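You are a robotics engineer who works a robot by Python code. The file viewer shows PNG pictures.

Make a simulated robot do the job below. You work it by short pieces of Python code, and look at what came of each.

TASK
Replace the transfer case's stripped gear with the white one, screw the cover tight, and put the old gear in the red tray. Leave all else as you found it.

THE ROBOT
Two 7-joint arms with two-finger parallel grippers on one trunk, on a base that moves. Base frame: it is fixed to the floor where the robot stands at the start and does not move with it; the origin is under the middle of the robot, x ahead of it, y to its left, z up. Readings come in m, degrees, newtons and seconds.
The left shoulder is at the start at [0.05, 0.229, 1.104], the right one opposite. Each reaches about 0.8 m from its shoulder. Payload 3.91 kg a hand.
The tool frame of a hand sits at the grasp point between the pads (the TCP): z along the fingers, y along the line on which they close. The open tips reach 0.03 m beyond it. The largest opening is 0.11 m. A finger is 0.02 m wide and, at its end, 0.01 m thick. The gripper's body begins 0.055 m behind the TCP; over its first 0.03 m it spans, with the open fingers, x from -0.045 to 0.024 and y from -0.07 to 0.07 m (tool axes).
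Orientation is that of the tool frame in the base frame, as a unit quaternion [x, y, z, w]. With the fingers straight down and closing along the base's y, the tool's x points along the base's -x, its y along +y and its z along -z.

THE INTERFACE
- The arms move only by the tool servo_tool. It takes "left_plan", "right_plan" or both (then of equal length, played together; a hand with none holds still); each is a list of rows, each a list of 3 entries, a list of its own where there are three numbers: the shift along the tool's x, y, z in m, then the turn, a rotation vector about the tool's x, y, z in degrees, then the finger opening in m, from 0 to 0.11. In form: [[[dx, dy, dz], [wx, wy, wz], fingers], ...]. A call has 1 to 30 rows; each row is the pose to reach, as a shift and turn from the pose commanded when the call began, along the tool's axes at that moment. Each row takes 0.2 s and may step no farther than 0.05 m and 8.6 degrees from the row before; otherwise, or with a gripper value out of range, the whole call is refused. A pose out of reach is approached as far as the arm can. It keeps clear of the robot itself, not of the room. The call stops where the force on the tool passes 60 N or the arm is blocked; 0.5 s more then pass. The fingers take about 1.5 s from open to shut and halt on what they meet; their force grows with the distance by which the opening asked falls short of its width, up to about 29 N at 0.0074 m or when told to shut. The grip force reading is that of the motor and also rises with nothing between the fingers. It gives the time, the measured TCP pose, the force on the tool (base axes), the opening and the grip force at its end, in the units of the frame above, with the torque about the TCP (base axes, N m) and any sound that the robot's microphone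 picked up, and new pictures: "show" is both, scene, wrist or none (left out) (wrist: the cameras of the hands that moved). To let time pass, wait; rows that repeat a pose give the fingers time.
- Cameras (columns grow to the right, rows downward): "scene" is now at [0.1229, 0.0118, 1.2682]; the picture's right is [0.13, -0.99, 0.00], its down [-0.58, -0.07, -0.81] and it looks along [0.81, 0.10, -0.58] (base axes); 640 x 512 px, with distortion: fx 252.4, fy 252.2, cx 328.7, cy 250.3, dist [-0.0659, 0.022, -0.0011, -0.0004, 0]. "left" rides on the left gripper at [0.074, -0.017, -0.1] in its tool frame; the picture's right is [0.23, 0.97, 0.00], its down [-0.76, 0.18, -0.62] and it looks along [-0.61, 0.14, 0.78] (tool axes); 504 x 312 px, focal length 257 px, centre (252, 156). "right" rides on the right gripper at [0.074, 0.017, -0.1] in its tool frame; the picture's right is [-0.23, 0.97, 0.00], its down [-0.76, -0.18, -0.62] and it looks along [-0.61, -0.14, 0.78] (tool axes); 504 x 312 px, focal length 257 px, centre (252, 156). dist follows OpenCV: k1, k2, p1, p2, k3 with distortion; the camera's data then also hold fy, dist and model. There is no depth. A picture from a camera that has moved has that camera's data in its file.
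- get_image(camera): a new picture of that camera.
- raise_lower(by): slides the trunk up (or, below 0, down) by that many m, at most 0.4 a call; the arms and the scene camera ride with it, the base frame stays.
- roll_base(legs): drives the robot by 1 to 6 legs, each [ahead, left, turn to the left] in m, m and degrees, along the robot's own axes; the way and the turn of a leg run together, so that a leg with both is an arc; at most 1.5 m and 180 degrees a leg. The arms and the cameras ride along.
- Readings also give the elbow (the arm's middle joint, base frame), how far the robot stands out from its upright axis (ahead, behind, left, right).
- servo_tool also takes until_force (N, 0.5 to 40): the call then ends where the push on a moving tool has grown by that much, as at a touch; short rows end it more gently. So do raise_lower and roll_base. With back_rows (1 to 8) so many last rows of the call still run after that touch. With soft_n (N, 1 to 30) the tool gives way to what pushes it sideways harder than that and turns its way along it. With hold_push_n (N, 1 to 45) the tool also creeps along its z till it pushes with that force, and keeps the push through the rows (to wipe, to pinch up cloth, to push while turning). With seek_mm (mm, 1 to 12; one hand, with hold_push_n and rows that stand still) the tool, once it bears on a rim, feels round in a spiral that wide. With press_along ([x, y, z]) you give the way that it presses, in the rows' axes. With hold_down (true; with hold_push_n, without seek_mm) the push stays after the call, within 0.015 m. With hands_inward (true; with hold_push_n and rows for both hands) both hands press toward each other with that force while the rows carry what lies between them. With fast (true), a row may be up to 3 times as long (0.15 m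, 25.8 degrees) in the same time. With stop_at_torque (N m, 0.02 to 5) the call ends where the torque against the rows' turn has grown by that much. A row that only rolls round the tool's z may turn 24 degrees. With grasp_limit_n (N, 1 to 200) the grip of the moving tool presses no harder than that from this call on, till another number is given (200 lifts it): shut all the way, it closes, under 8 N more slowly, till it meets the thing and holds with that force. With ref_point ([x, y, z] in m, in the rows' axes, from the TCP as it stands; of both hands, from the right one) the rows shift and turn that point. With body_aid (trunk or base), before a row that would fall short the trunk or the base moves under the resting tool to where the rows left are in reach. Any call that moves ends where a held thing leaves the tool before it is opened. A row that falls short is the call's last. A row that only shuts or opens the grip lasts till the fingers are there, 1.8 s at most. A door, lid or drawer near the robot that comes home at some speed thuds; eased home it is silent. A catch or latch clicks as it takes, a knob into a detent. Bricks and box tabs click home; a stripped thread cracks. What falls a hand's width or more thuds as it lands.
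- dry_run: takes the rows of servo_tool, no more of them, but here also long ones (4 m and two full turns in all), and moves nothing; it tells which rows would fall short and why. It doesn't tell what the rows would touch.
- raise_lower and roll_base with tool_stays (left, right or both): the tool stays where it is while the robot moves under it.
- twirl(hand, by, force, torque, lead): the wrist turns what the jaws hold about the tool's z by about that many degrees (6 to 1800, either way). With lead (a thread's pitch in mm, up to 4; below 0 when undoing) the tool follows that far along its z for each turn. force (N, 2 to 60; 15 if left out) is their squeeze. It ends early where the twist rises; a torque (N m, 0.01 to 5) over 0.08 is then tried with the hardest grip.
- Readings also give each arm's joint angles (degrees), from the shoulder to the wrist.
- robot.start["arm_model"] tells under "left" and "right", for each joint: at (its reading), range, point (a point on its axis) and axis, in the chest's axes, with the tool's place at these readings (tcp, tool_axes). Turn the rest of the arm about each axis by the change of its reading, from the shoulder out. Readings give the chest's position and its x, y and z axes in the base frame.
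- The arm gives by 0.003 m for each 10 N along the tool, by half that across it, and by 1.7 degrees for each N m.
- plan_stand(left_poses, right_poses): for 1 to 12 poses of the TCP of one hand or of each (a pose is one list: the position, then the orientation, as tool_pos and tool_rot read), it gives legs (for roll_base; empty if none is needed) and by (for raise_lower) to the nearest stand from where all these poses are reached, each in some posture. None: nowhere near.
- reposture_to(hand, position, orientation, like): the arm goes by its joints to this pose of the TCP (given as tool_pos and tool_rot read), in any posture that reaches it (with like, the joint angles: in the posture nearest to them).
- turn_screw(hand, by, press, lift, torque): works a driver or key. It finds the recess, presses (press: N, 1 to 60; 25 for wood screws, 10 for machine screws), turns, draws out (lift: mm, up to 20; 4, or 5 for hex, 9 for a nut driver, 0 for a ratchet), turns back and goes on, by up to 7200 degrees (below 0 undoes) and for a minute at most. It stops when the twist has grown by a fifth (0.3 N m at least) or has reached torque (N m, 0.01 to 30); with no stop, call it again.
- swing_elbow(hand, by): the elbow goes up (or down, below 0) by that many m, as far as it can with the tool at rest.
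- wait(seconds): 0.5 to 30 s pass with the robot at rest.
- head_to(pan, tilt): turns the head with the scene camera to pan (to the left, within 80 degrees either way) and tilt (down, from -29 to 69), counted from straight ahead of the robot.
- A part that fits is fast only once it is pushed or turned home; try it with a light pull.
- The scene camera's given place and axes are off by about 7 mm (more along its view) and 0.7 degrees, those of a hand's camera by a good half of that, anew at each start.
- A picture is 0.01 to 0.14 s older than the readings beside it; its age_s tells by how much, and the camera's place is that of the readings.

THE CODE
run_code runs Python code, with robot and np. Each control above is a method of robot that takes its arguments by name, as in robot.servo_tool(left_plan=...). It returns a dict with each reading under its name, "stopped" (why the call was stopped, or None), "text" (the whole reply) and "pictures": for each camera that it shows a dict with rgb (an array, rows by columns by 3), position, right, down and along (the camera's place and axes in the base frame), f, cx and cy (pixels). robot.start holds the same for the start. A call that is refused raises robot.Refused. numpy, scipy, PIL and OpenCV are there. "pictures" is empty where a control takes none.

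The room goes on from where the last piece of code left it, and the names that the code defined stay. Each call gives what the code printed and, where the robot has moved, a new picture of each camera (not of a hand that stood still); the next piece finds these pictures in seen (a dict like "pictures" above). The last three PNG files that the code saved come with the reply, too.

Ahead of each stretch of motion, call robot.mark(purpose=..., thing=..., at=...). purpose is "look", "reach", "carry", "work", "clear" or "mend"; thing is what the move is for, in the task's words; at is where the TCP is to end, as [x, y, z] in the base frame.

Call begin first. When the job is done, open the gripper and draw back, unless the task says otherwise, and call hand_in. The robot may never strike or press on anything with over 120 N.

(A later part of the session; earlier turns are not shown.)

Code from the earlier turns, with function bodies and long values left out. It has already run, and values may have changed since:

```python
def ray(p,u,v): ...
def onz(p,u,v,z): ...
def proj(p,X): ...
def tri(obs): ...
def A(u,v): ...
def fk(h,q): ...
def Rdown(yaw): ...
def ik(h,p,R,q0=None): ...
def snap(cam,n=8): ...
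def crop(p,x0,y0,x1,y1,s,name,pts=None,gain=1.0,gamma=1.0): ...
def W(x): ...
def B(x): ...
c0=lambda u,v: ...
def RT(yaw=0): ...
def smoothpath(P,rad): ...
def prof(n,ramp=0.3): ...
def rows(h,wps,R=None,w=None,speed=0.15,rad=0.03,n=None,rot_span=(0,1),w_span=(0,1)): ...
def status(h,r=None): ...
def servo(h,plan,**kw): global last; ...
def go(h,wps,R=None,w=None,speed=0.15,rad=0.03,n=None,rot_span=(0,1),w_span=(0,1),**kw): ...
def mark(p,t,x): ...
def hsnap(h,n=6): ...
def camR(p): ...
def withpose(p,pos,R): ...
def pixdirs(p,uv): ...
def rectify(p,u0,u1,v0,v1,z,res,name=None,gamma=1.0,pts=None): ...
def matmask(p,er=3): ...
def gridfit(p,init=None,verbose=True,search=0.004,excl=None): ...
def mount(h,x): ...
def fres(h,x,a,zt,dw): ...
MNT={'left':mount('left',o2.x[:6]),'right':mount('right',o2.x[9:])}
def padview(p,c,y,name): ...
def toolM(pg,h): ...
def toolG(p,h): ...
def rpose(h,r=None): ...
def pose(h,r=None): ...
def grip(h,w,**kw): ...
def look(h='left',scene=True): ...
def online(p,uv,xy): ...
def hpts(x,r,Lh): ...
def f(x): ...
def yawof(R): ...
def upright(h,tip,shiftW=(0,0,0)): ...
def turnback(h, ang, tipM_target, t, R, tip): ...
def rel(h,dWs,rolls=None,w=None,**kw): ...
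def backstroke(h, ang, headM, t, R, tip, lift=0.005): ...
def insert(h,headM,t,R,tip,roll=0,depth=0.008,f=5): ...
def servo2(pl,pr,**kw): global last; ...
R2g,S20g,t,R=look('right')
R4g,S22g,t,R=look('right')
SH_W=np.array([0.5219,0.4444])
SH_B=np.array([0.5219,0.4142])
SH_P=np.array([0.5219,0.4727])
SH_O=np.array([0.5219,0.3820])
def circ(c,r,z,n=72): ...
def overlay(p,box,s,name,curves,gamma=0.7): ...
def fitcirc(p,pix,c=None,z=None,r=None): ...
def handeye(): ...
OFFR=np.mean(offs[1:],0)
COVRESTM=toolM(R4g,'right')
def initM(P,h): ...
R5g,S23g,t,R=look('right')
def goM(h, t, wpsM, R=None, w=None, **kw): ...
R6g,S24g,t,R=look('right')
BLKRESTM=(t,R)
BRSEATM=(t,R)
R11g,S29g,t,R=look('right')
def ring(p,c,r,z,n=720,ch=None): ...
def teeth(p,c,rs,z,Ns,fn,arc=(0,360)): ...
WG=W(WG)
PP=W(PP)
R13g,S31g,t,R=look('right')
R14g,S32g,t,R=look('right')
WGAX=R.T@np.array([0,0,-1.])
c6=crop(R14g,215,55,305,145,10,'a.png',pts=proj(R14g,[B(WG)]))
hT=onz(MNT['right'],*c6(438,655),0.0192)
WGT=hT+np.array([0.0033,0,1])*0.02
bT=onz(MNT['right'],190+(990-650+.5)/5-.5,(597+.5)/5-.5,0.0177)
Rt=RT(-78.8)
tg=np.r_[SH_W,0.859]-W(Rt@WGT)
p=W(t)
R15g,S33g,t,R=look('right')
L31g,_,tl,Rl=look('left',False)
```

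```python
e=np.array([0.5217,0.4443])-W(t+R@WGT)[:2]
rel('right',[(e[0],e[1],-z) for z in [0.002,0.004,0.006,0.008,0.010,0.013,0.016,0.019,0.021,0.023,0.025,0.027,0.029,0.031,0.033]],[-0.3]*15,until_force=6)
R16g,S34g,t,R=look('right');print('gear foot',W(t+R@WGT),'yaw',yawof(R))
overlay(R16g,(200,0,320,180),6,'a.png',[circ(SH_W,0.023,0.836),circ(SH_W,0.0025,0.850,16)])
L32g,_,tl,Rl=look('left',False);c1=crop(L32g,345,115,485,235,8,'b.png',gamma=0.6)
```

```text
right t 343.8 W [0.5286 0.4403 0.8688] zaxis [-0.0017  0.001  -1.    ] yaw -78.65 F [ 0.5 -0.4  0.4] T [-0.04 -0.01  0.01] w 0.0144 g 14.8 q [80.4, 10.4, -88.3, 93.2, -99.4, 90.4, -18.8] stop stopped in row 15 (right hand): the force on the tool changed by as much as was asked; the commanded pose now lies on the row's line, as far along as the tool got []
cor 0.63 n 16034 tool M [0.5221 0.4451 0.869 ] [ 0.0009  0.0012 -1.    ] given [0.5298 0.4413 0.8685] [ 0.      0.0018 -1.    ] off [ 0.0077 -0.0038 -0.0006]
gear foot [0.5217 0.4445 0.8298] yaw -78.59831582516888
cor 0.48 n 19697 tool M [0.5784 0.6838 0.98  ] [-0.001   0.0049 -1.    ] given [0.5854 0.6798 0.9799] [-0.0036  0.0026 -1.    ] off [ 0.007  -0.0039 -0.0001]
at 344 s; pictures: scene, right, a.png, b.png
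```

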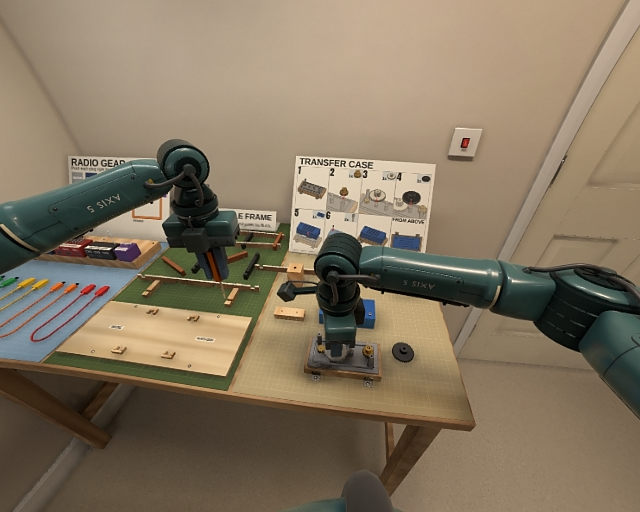

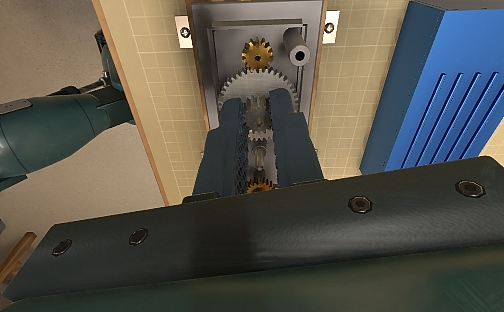

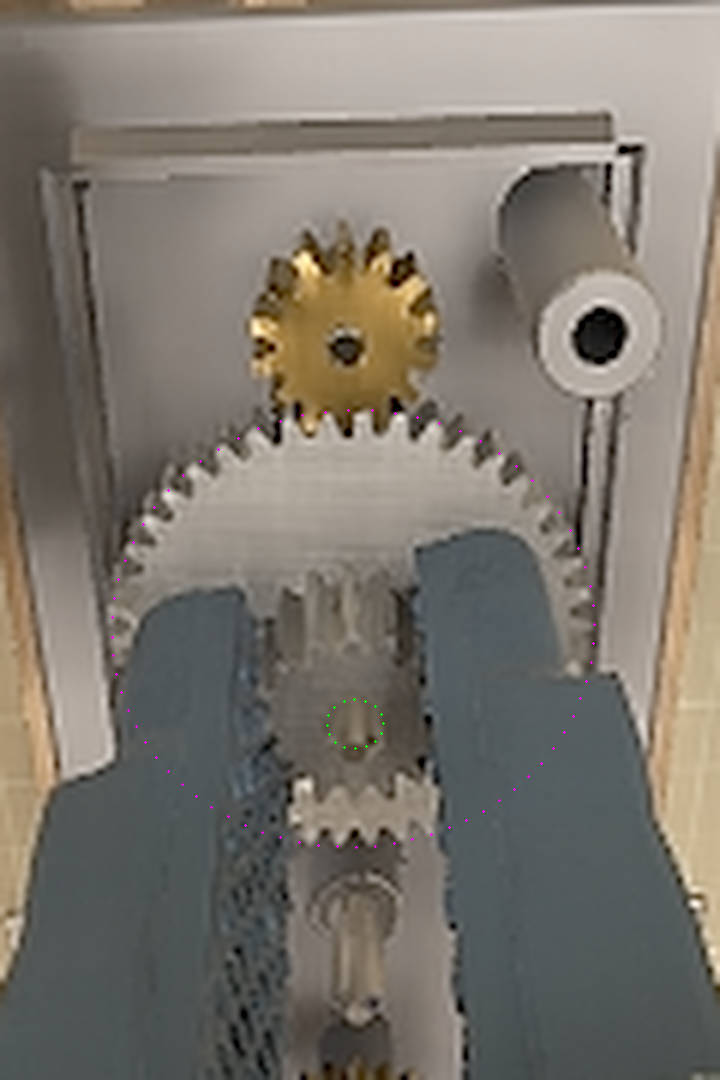

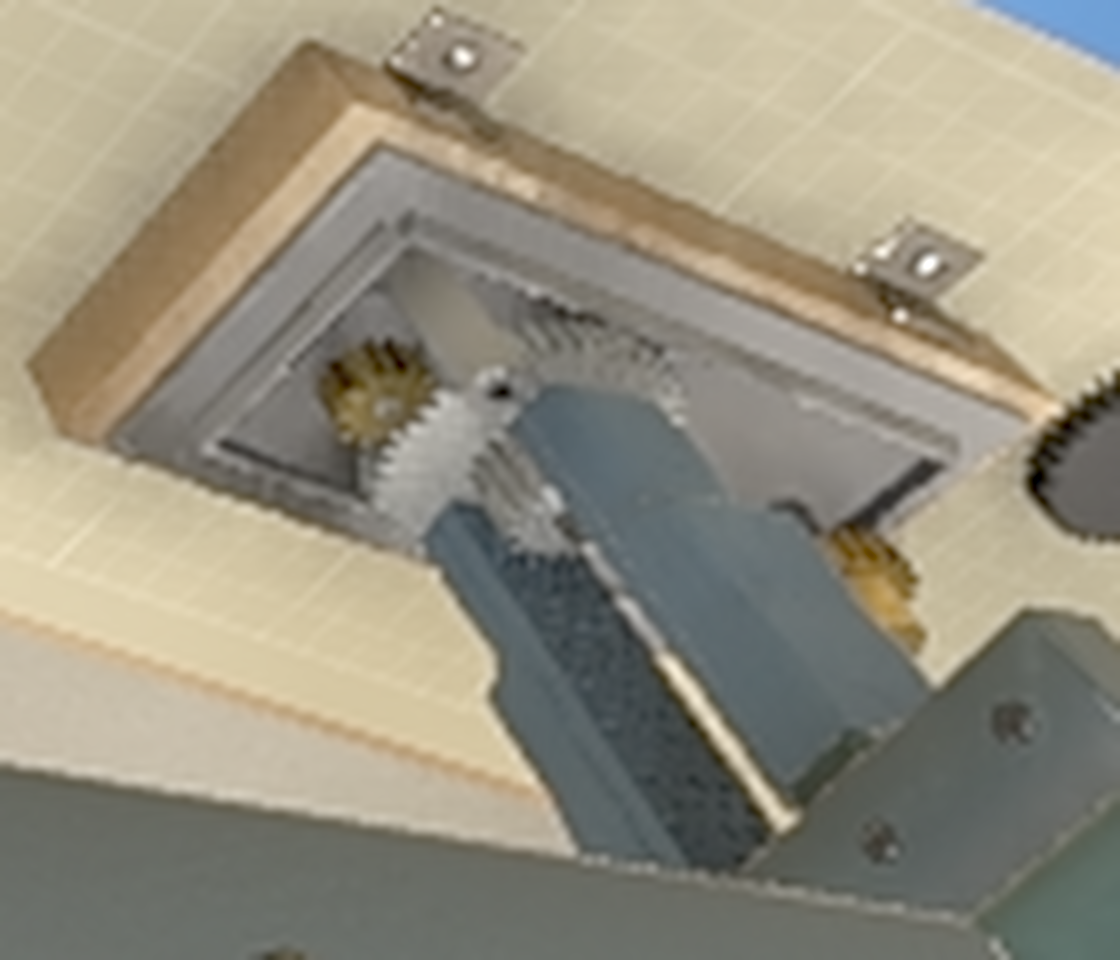

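```python
p=W(t);pb=W(BLKRESTM[0])
mark('clear','white gear',p+OFFR+[0,0,0.035])
grip('right',0.03)
mark('reach','black gear',pb+OFFR)
goM('right',t,[p+[0,0,0.04],(pb[0],pb[1],0.905),pb+[0,0,0.02]],RT(-90),0.03,speed=0.11,rad=0.018,rot_span=(0.15,0.85))
R17g,S35g,t,R=look('right')
rectify(R17g,pb[0]-0.03,pb[0]+0.03,pb[1]-0.03,pb[1]+0.03,0.8155,0.00007,'a.png',pts=[pb,W(t)],gamma=0.6)
L33g,_,tl,Rl=look('left',False);c1=crop(L33g,345,115,485,215,9,'b.png',gamma=0.8)
```

```text
right t 344.3 W [0.5298 0.4418 0.8698] zaxis [-0.0017  0.001  -1.    ] yaw -78.49 F [-0.3  0.6  0.4] T [-0.04 -0.05  0.01] w 0.0307 g 0.1 q [80.4, 10.2, -88.3, 93.1, -99.4, 90.4, -18.7] stop None []
right t 346.8 W [0.5611 0.2989 0.857 ] zaxis [ 0.0012  0.0016 -1.    ] yaw -89.73 F [ 0.1  1.1 -0.5] T [-0.    0.01 -0.01] w 0.0307 g 0.0 q [78.4, 33.1, -86.8, 101.6, -100.2, 88.8, -21.8] stop None []
cor 0.76 n 49810 tool M [0.5542 0.3048 0.8577] [ 0.0013  0.0016 -1.    ] given [0.5617 0.3009 0.8565] [ 0.0015  0.0002 -1.    ] off [ 0.0075 -0.0039 -0.0012]
cor 0.48 n 20775 tool M [0.5782 0.6838 0.98  ] [ 0.0002  0.0046 -1.    ] given [0.5855 0.6798 0.98  ] [-0.0034  0.0025 -1.    ] off [ 0.0074 -0.004  -0.    ]
at 347 s; pictures: scene, right, a.png, b.png
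```

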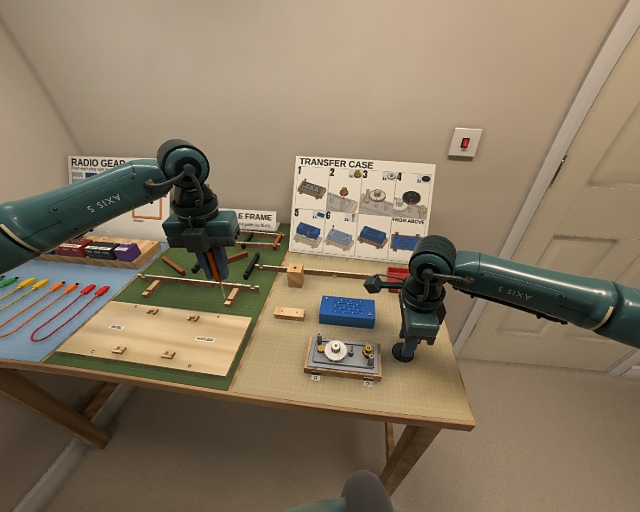

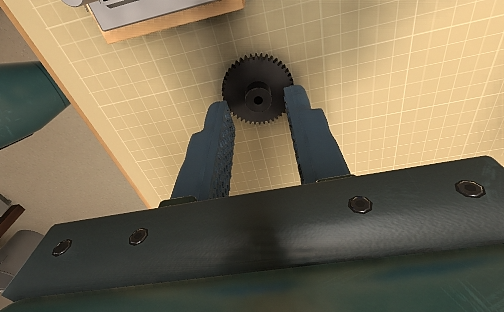

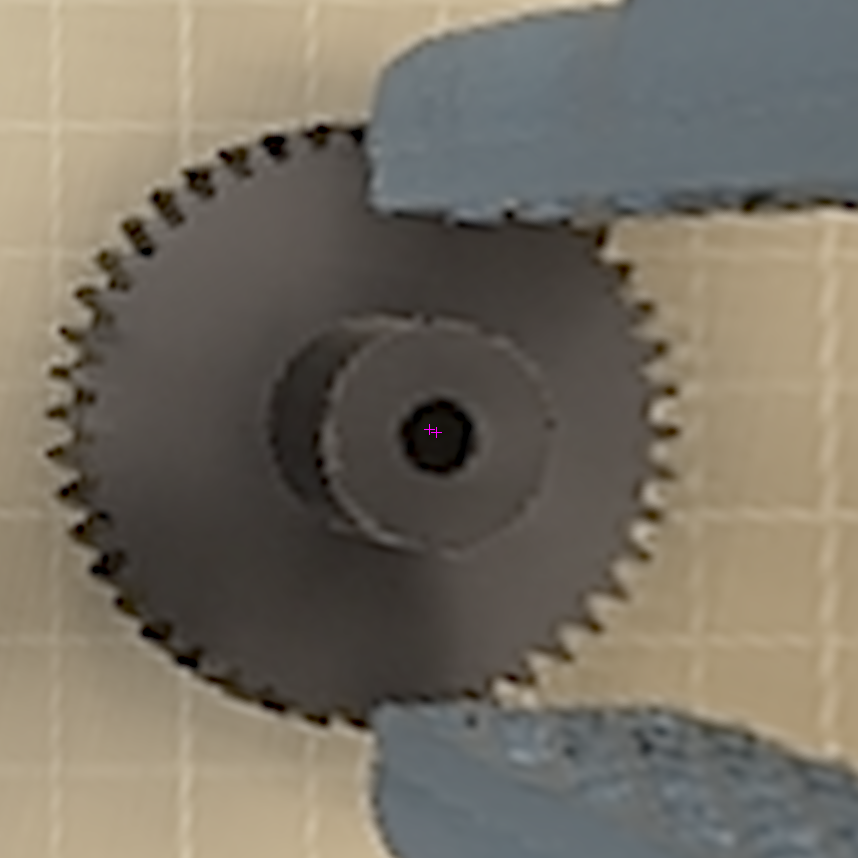

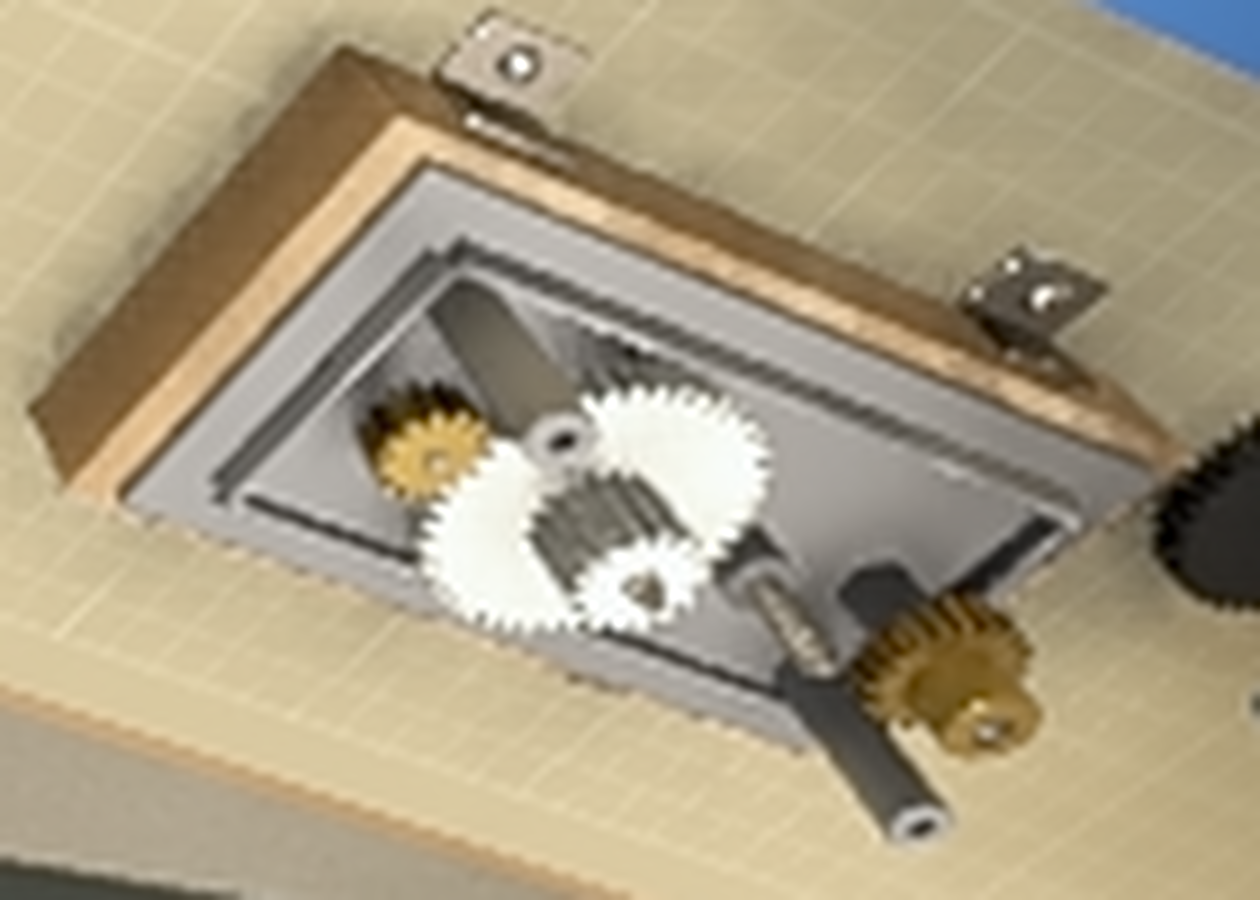

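```python
BG=np.array([pb[0]-0.0005,pb[1]-0.0006])
print(teeth(R17g,BG,[0.0213,0.0218],0.806,[44],lambda v:-v[:,0],arc=(235,305)))
goM('right',t,[np.r_[BG,0.8385]],RT(-90),0.026,speed=0.03,until_force=4)
grip('right',0.0,grasp_limit_n=16)
R18g,_,t,R=look('right',False)
def darkspot(p,u,v,r=7):
    im=p['rgb'].mean(2);y0,x0=int(round(v))-r,int(round(u))-r;c=im[y0:y0+2*r+1,x0:x0+2*r+1];yy,xx=np.mgrid[:2*r+1,:2*r+1];m=(yy-r)**2+(xx-r)**2<=r*r
    lo,hi=np.percentile(c[m],15),np.percentile(c[m],70);w=np.clip((hi-c)/(hi-lo)*1.6-0.5,0,1)*m
    return x0+(w*xx).sum()/w.sum(),y0+(w*yy).sum()/w.sum()
uv=proj(R18g,B(np.r_[BG,0.8155]))[0];uv=darkspot(R18g,*darkspot(R18g,*uv));print(uv)
hM=onz(R18g,*uv,0.8155);BGT=R.T@(hM-[0,0,0.0155]-t);print(W(hM),BGT);y0=yawof(R)
crop(R18g,215,55,305,145,8,'c.png',pts=[uv],gamma=0.5)
Rt=RT(y0+4.1);tg=np.r_[SH_B,0.859]-W(Rt@BGT);p=W(t)
mark('carry','black gear',tg+OFFR-[0,0,0.0205])
goM('right',t,[(p[0],p[1],0.918),(tg[0],tg[1],0.918),tg],Rt,0.0,speed=0.1,rad=0.03,rot_span=(0.1,0.85))
R19g,S36g,t,R=look('right');print('gear foot',W(t+R@BGT),'yaw',yawof(R))
overlay(R19g,(200,0,320,180),6,'a.png',[circ(SH_W,0.0025,0.850,16),circ(SH_W,0.023,0.836),circ((0.5038,0.3773),0.002,0.8558,16)])
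print('white small',teeth(R19g,SH_W,[0.0075,0.008],0.850,[16],lambda v:v[:,2]))
```

```text
[(44, np.float64(21.0), np.float64(-1.5))]
right t 348.0 W [0.5613 0.2998 0.8397] zaxis [ 0.  0. -1.] yaw -90.31 F [-0.8 -0.1  0.5] T [ 0.01 -0.02 -0.01] w 0.0274 g 0.1 q [76.6, 32.9, -87.8, 101.0, -102.0, 87.1, -21.5] stop None []
right t 349.2 W [0.5604 0.3014 0.8382] zaxis [ 0.  0. -1.] yaw -90.31 F [-0.2 -0.3  0.4] T [0.02 0.02 0.05] w 0.0149 g 13.9 q [76.6, 32.8, -87.8, 100.9, -102.0, 87.1, -21.4] stop None []
cor 0.78 n 53114 tool M [0.5534 0.3056 0.8393] [ 0.0008 -0.0004 -1.    ] given [0.561  0.3016 0.8377] [-0.     -0.0008 -1.    ] off [ 0.0076 -0.004  -0.0016]
(np.float64(258.31497253840644), np.float64(116.69556435564753))
[0.5528 0.3045 0.8155] [-0.0011 -0.0006  0.0393]
right t 351.7 W [0.5303 0.4109 0.899 ] zaxis [-0.0027  0.0067 -1.    ] yaw -86.30 F [-0.6  1.3 -0.9] T [ 0.01  0.02 -0.01] w 0.0149 g 14.0 q [82.2, 15.8, -85.1, 98.0, -96.8, 93.4, -11.9] stop None []
cor 0.64 n 19942 tool M [0.5232 0.4157 0.8983] [-0.0039  0.0057 -1.    ] given [0.5305 0.4115 0.8984] [-0.004  0.007 -1.   ] off [ 0.0073 -0.0042  0.0001]
gear foot [0.5225 0.4148 0.8591] yaw -86.38054517089161
white small [(16, np.float64(24.7), np.float64(0.6))]
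at 352 s; pictures: scene, right, c.png, a.png
```

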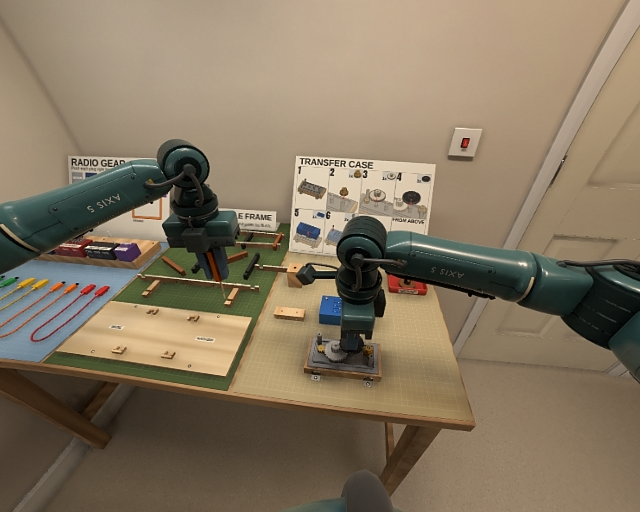

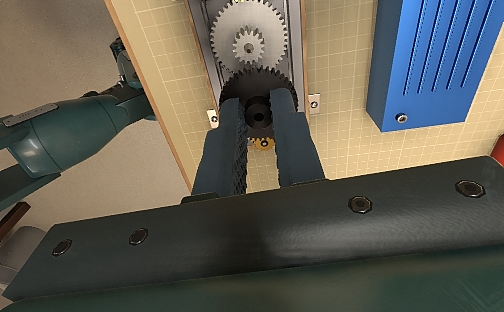

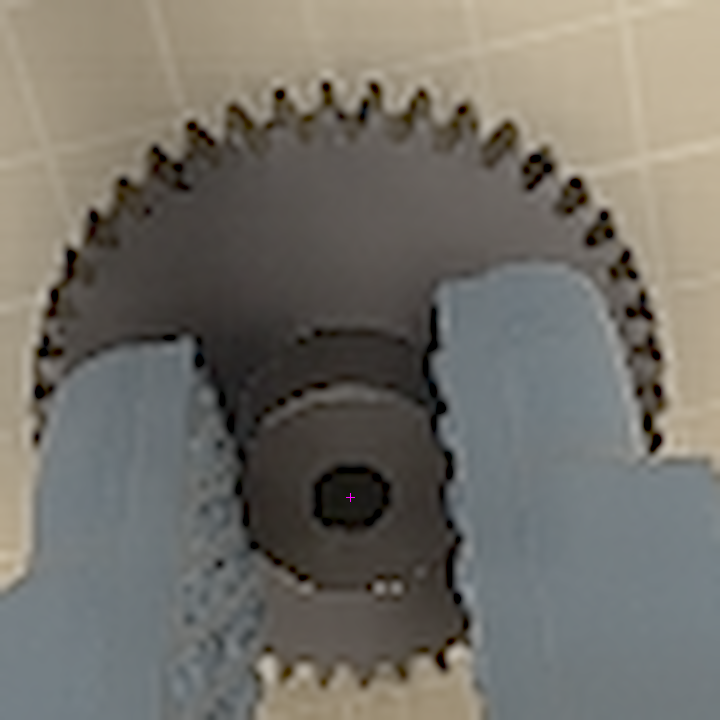

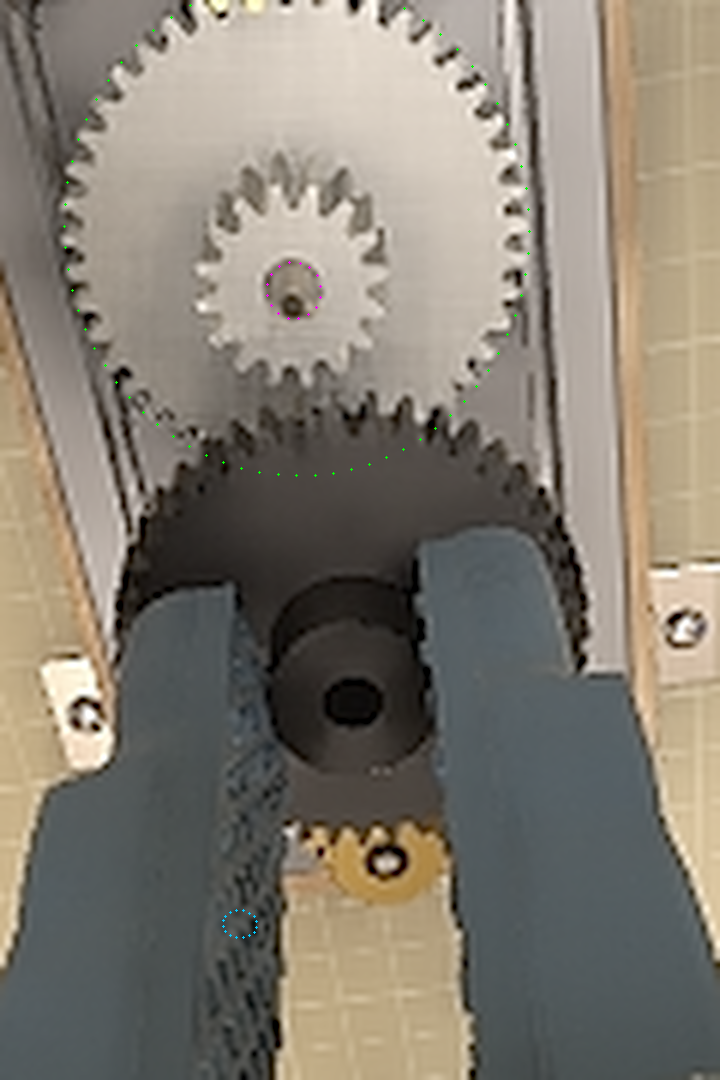

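```python
e=np.array([0.5218,0.4142])-W(t+R@BGT)[:2]
zs=[0.002,0.004,0.006,0.008,0.010,0.012,0.014,0.016,0.018,0.020,0.022,0.0235,0.025]
rel('right',[(e[0],e[1],-z) for z in zs],[-0.6]*len(zs),until_force=6)
R20g,S37g,t,R=look('right');print('gear foot',W(t+R@BGT),'yaw',yawof(R))
rectify(R20g,0.48,0.565,0.36,0.49,0.8445,0.0001,'a.png',gamma=0.6,pts=[SH_B,SH_W,SH_O,SH_P])
L34g,_,tl,Rl=look('left',False);c1=crop(L34g,345,115,485,215,9,'b.png',gamma=0.6)
```

```text
right t 354.9 W [0.5293 0.4093 0.8785] zaxis [-0.0011 -0.0017 -1.    ] yaw -85.81 F [-0.4 -0.4  0.3] T [-0.    0.01  0.  ] w 0.0149 g 14.0 q [80.5, 15.6, -86.9, 97.7, -98.9, 91.9, -12.5] stop stopped in row 13 (right hand): the force on the tool changed by as much as was asked; the commanded pose now lies on the row's line, as far along as the tool got []
cor 0.63 n 18234 tool M [0.5225 0.415  0.8773] [-0.0022 -0.0025 -1.    ] given [0.53   0.41   0.8764] [-0.0016 -0.0013 -1.    ] off [ 0.0075 -0.0049 -0.0009]
gear foot [0.5219 0.4137 0.8381] yaw -85.90539117187618
cor 0.48 n 20952 tool M [0.5782 0.6838 0.98  ] [-0.0006  0.0048 -1.    ] given [0.5854 0.6798 0.9799] [-0.0036  0.0025 -1.    ] off [ 0.0072 -0.004  -0.0001]
at 355 s; pictures: scene, right, a.png, b.png
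```

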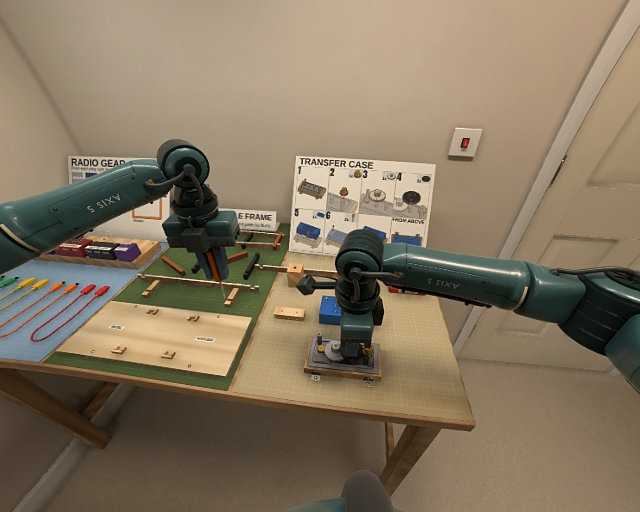

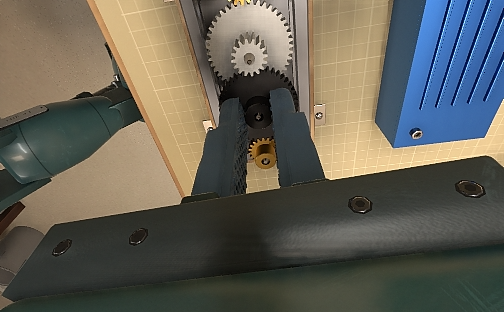

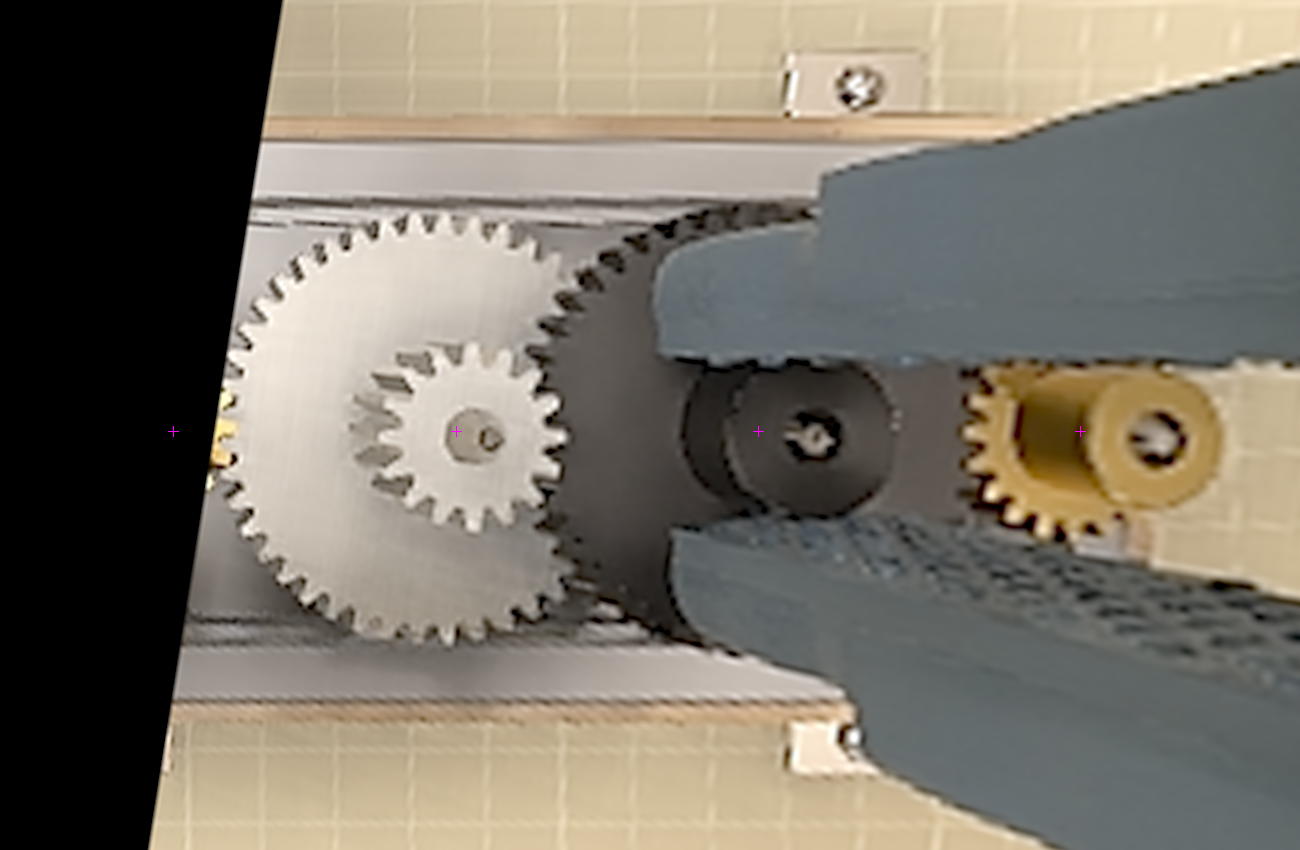

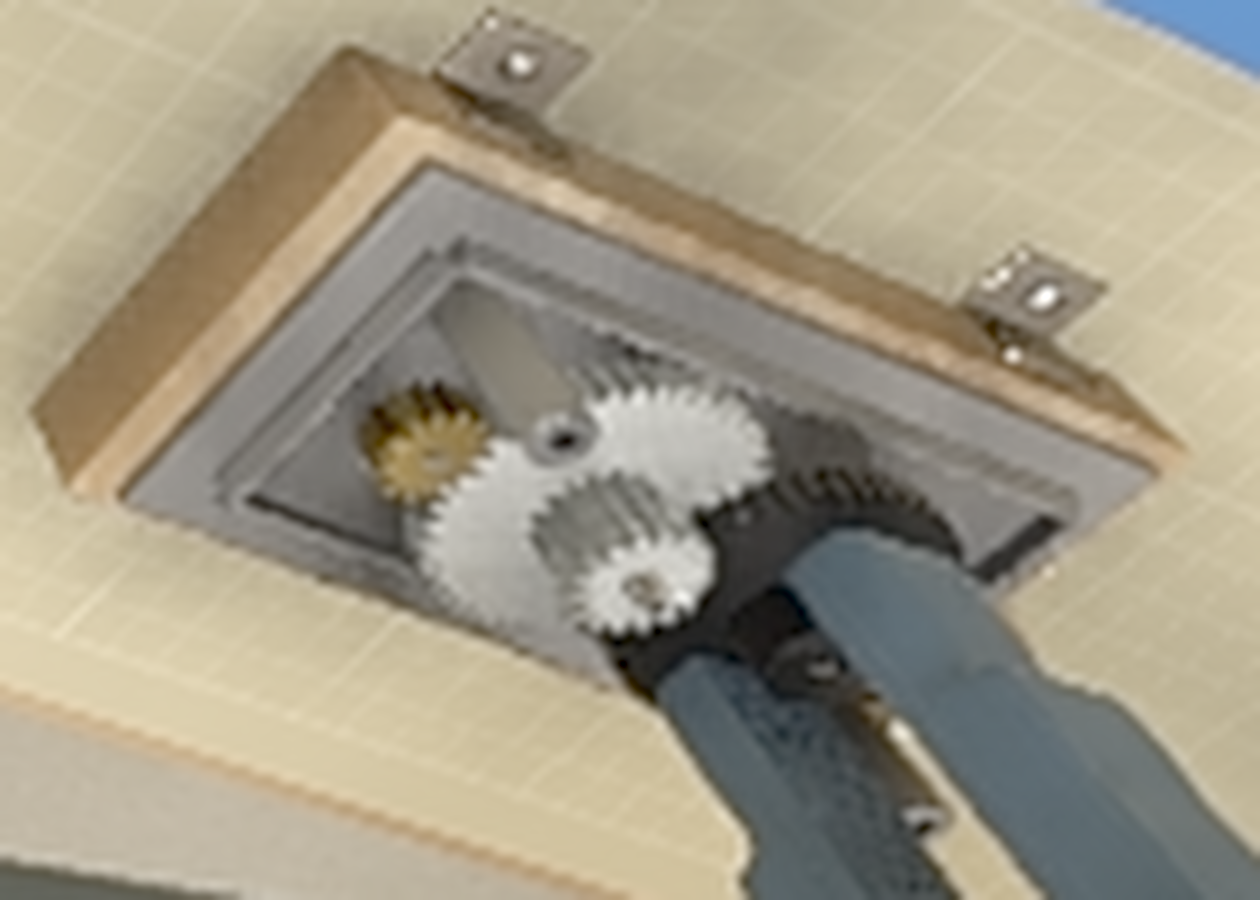

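```python
p=W(t);pc=W(COVRESTM[0])
mark('clear','black gear',p+OFFR+[0,0,0.03])
grip('right',0.03)
mark('reach','cover',pc+OFFR)
goM('right',t,[p+[0,0,0.032],(pc[0],pc[1],0.905),(pc[0],pc[1],0.878)],RT(-90),0.076,speed=0.1,rad=0.016,rot_span=(0.15,0.85),w_span=(0.1,0.5))
R21g,S38g,t,R=look('right')
rectify(R21g,pc[0]-0.05,pc[0]+0.05,0.34,0.51,0.8345,0.00015,'a.png',pts=[pc,W(t)])
L35g,_,tl,Rl=look('left',False);c1=crop(L35g,345,115,485,215,9,'b.png',gamma=0.6);c2=crop(S38g,300,325,390,385,13,'c.png',gamma=0.7)
```

```text
right t 355.6 W [0.5294 0.4092 0.8784] zaxis [-0.0011 -0.0017 -1.    ] yaw -85.81 F [0.2 0.6 0.1] T [-0.03  0.01  0.  ] w 0.03 g 0.0 q [80.5, 15.6, -86.9, 97.7, -98.9, 91.9, -12.5] stop None []
right t 357.8 W [0.6446 0.4229 0.8778] zaxis [-0.0009  0.0056 -1.    ] yaw -89.73 F [-0.1 -0.  -1.1] T [-0.   -0.02  0.  ] w 0.0763 g 0.1 q [82.5, 5.2, -86.0, 65.0, -98.0, 89.6, -30.7] stop None []
cor 0.60 n 26157 tool M [0.6373 0.4269 0.8777] [ 0.0004  0.0044 -1.    ] given [0.6453 0.4232 0.8774] [ 0.0004  0.0055 -1.    ] off [ 0.008  -0.0038 -0.0002]
cor 0.51 n 20357 tool M [0.5782 0.6839 0.98  ] [-0.0002  0.0044 -1.    ] given [0.5855 0.6798 0.9799] [-0.0034  0.0024 -1.    ] off [ 0.0073 -0.0041 -0.0001]
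at 358 s; pictures: scene, right, a.png, b.png, c.png
```

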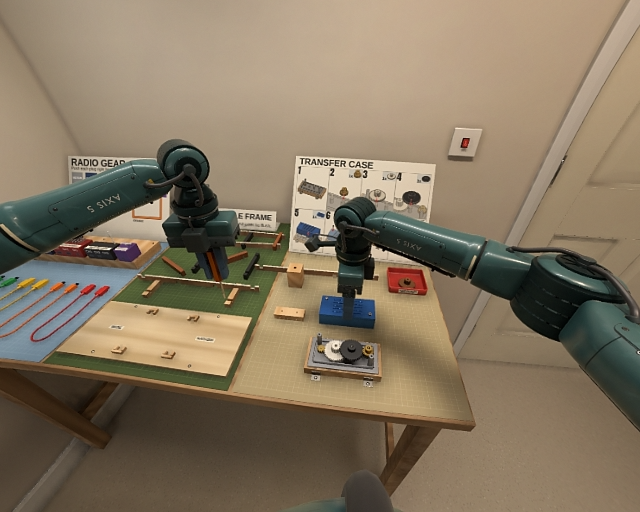

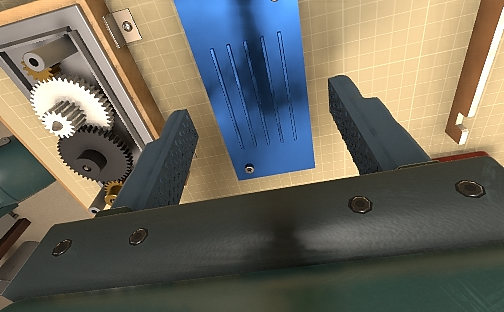

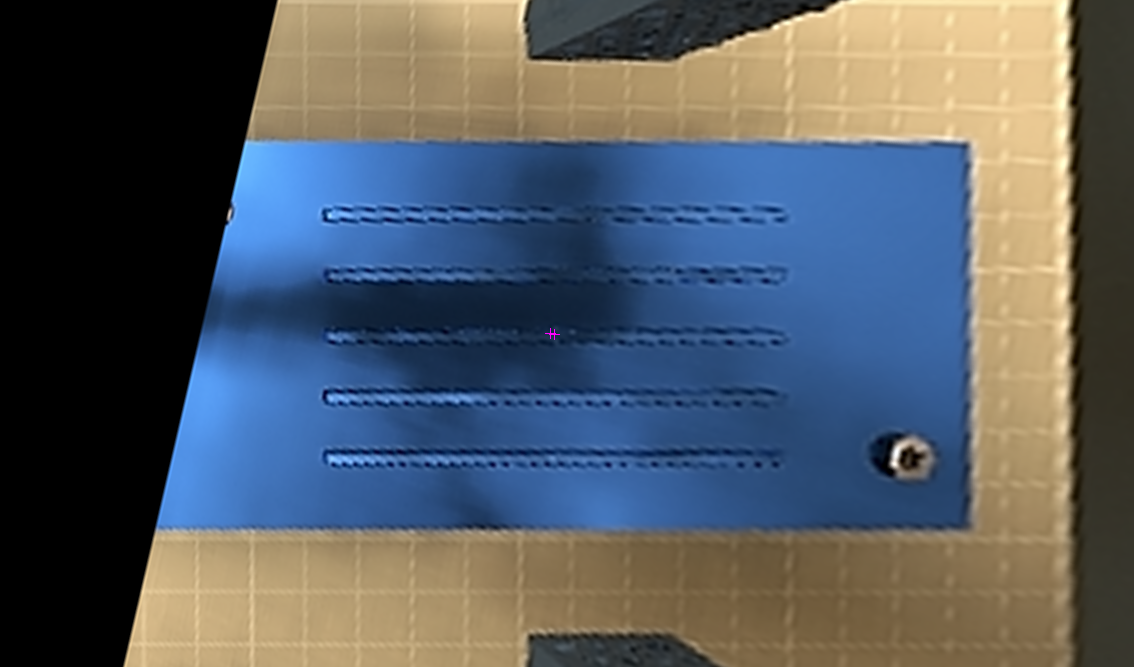

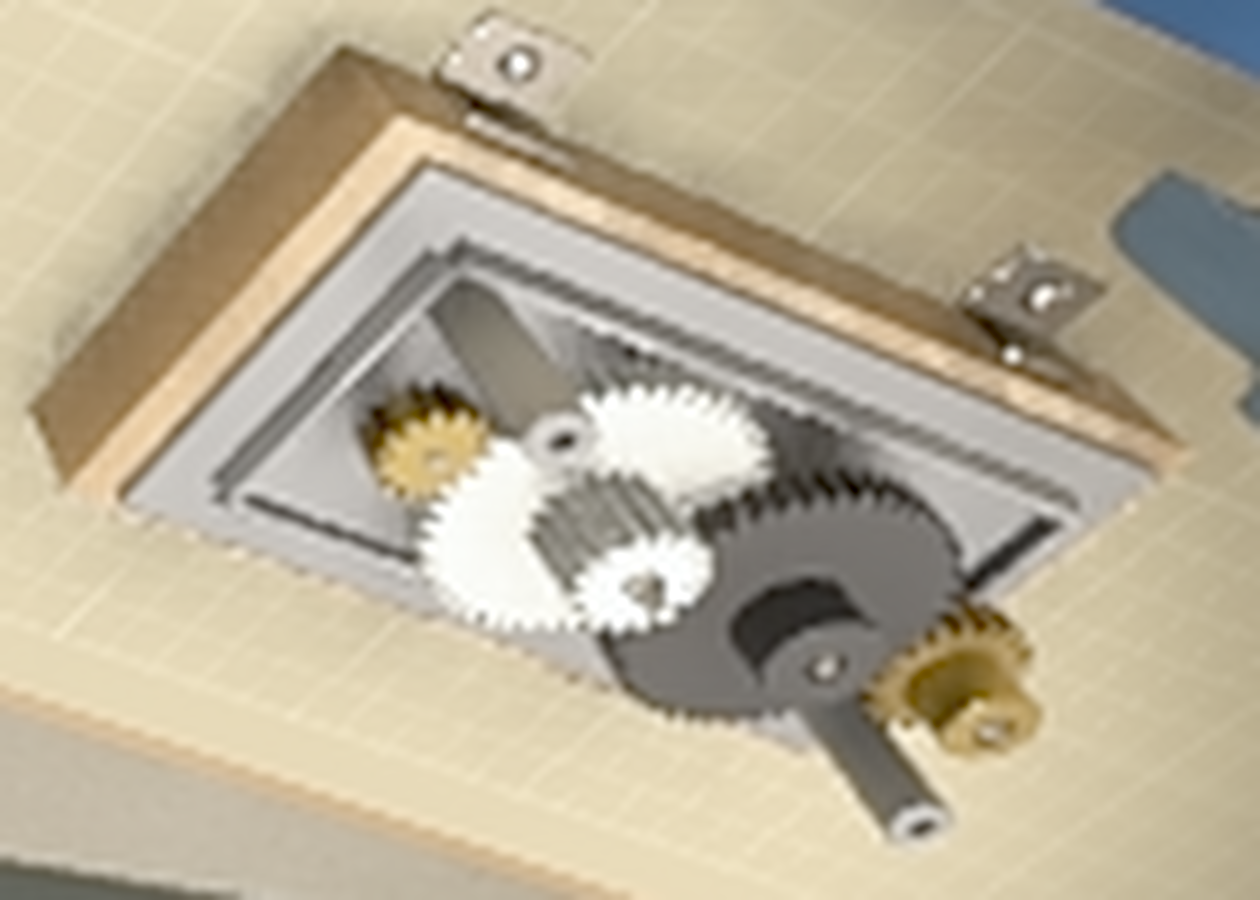

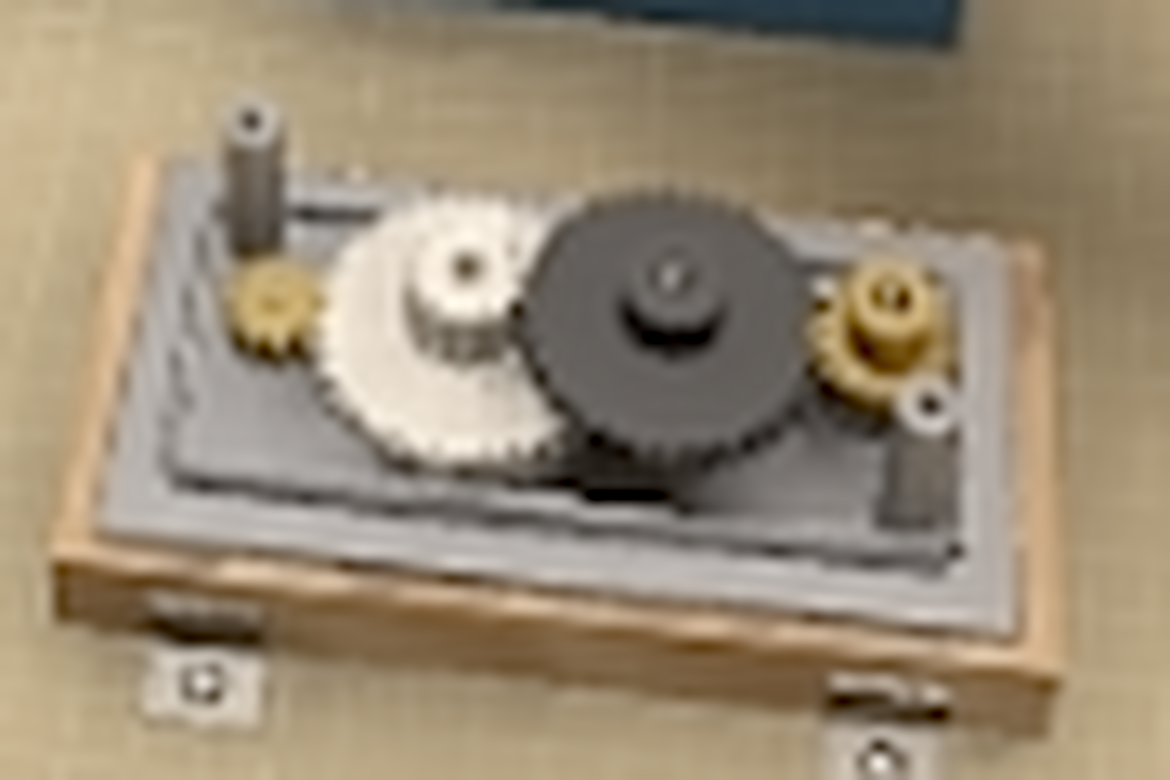

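```python
uv=proj(R21g,B([pc[0]+0.05-458*0.00015,0.51-910*0.00015,0.8345]))[0];s2=W(onz(R21g,*uv,0.8385));print('screw2 at rest',s2)
goM('right',t,[(pc[0]-0.0002,pc[1]+0.0003,pc[2])],RT(-90),0.072,speed=0.055)
grip('right',0.0,grasp_limit_n=16)
R22g,S39g,t,R=look('right');COV2=(t,R)
rectify(R22g,pc[0]-0.05,pc[0]+0.05,0.34,0.51,0.8345,0.00015,'a.png',pts=[pc,W(t)])
cs=crop(np.vstack([R2g['rgb'][0:30,260:300],R4g['rgb'][0:30,260:300],R22g['rgb'][0:30,260:300]]),0,0,40,90,12,'b.png')
overlay(R22g,(0,90,140,240),7,'c.png',[circ(SH_W,0.023,0.836),circ(SH_W,0.009,0.850),circ(SH_B,0.023,0.8442),circ(SH_B,0.008,0.854)])
```

```text
screw2 at rest [0.6196 0.3769 0.8385]
right t 358.9 W [0.6438 0.425  0.8405] zaxis [ 0.002 -0.004 -1.   ] yaw -90.31 F [-0.1 -0.1  0.3] T [ 0.04  0.02 -0.02] w 0.0733 g 0.0 q [79.3, 4.1, -88.1, 62.8, -100.1, 86.3, -30.8] stop None []
right t 360.1 W [0.6435 0.4238 0.839 ] zaxis [ 0.002 -0.004 -1.   ] yaw -90.31 F [-0.2  0.1 -0.5] T [-0.02  0.01  0.05] w 0.058 g 14.5 q [79.3, 4.3, -88.1, 63.2, -100.2, 86.3, -30.6] stop None []
cor 0.72 n 30425 tool M [0.6363 0.4285 0.8402] [ 0.0008 -0.0051 -1.    ] given [0.644  0.4248 0.8392] [ 0.0015 -0.0035 -1.    ] off [ 0.0077 -0.0037 -0.0009]
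at 360 s; pictures: scene, right, a.png, b.png, c.png
```

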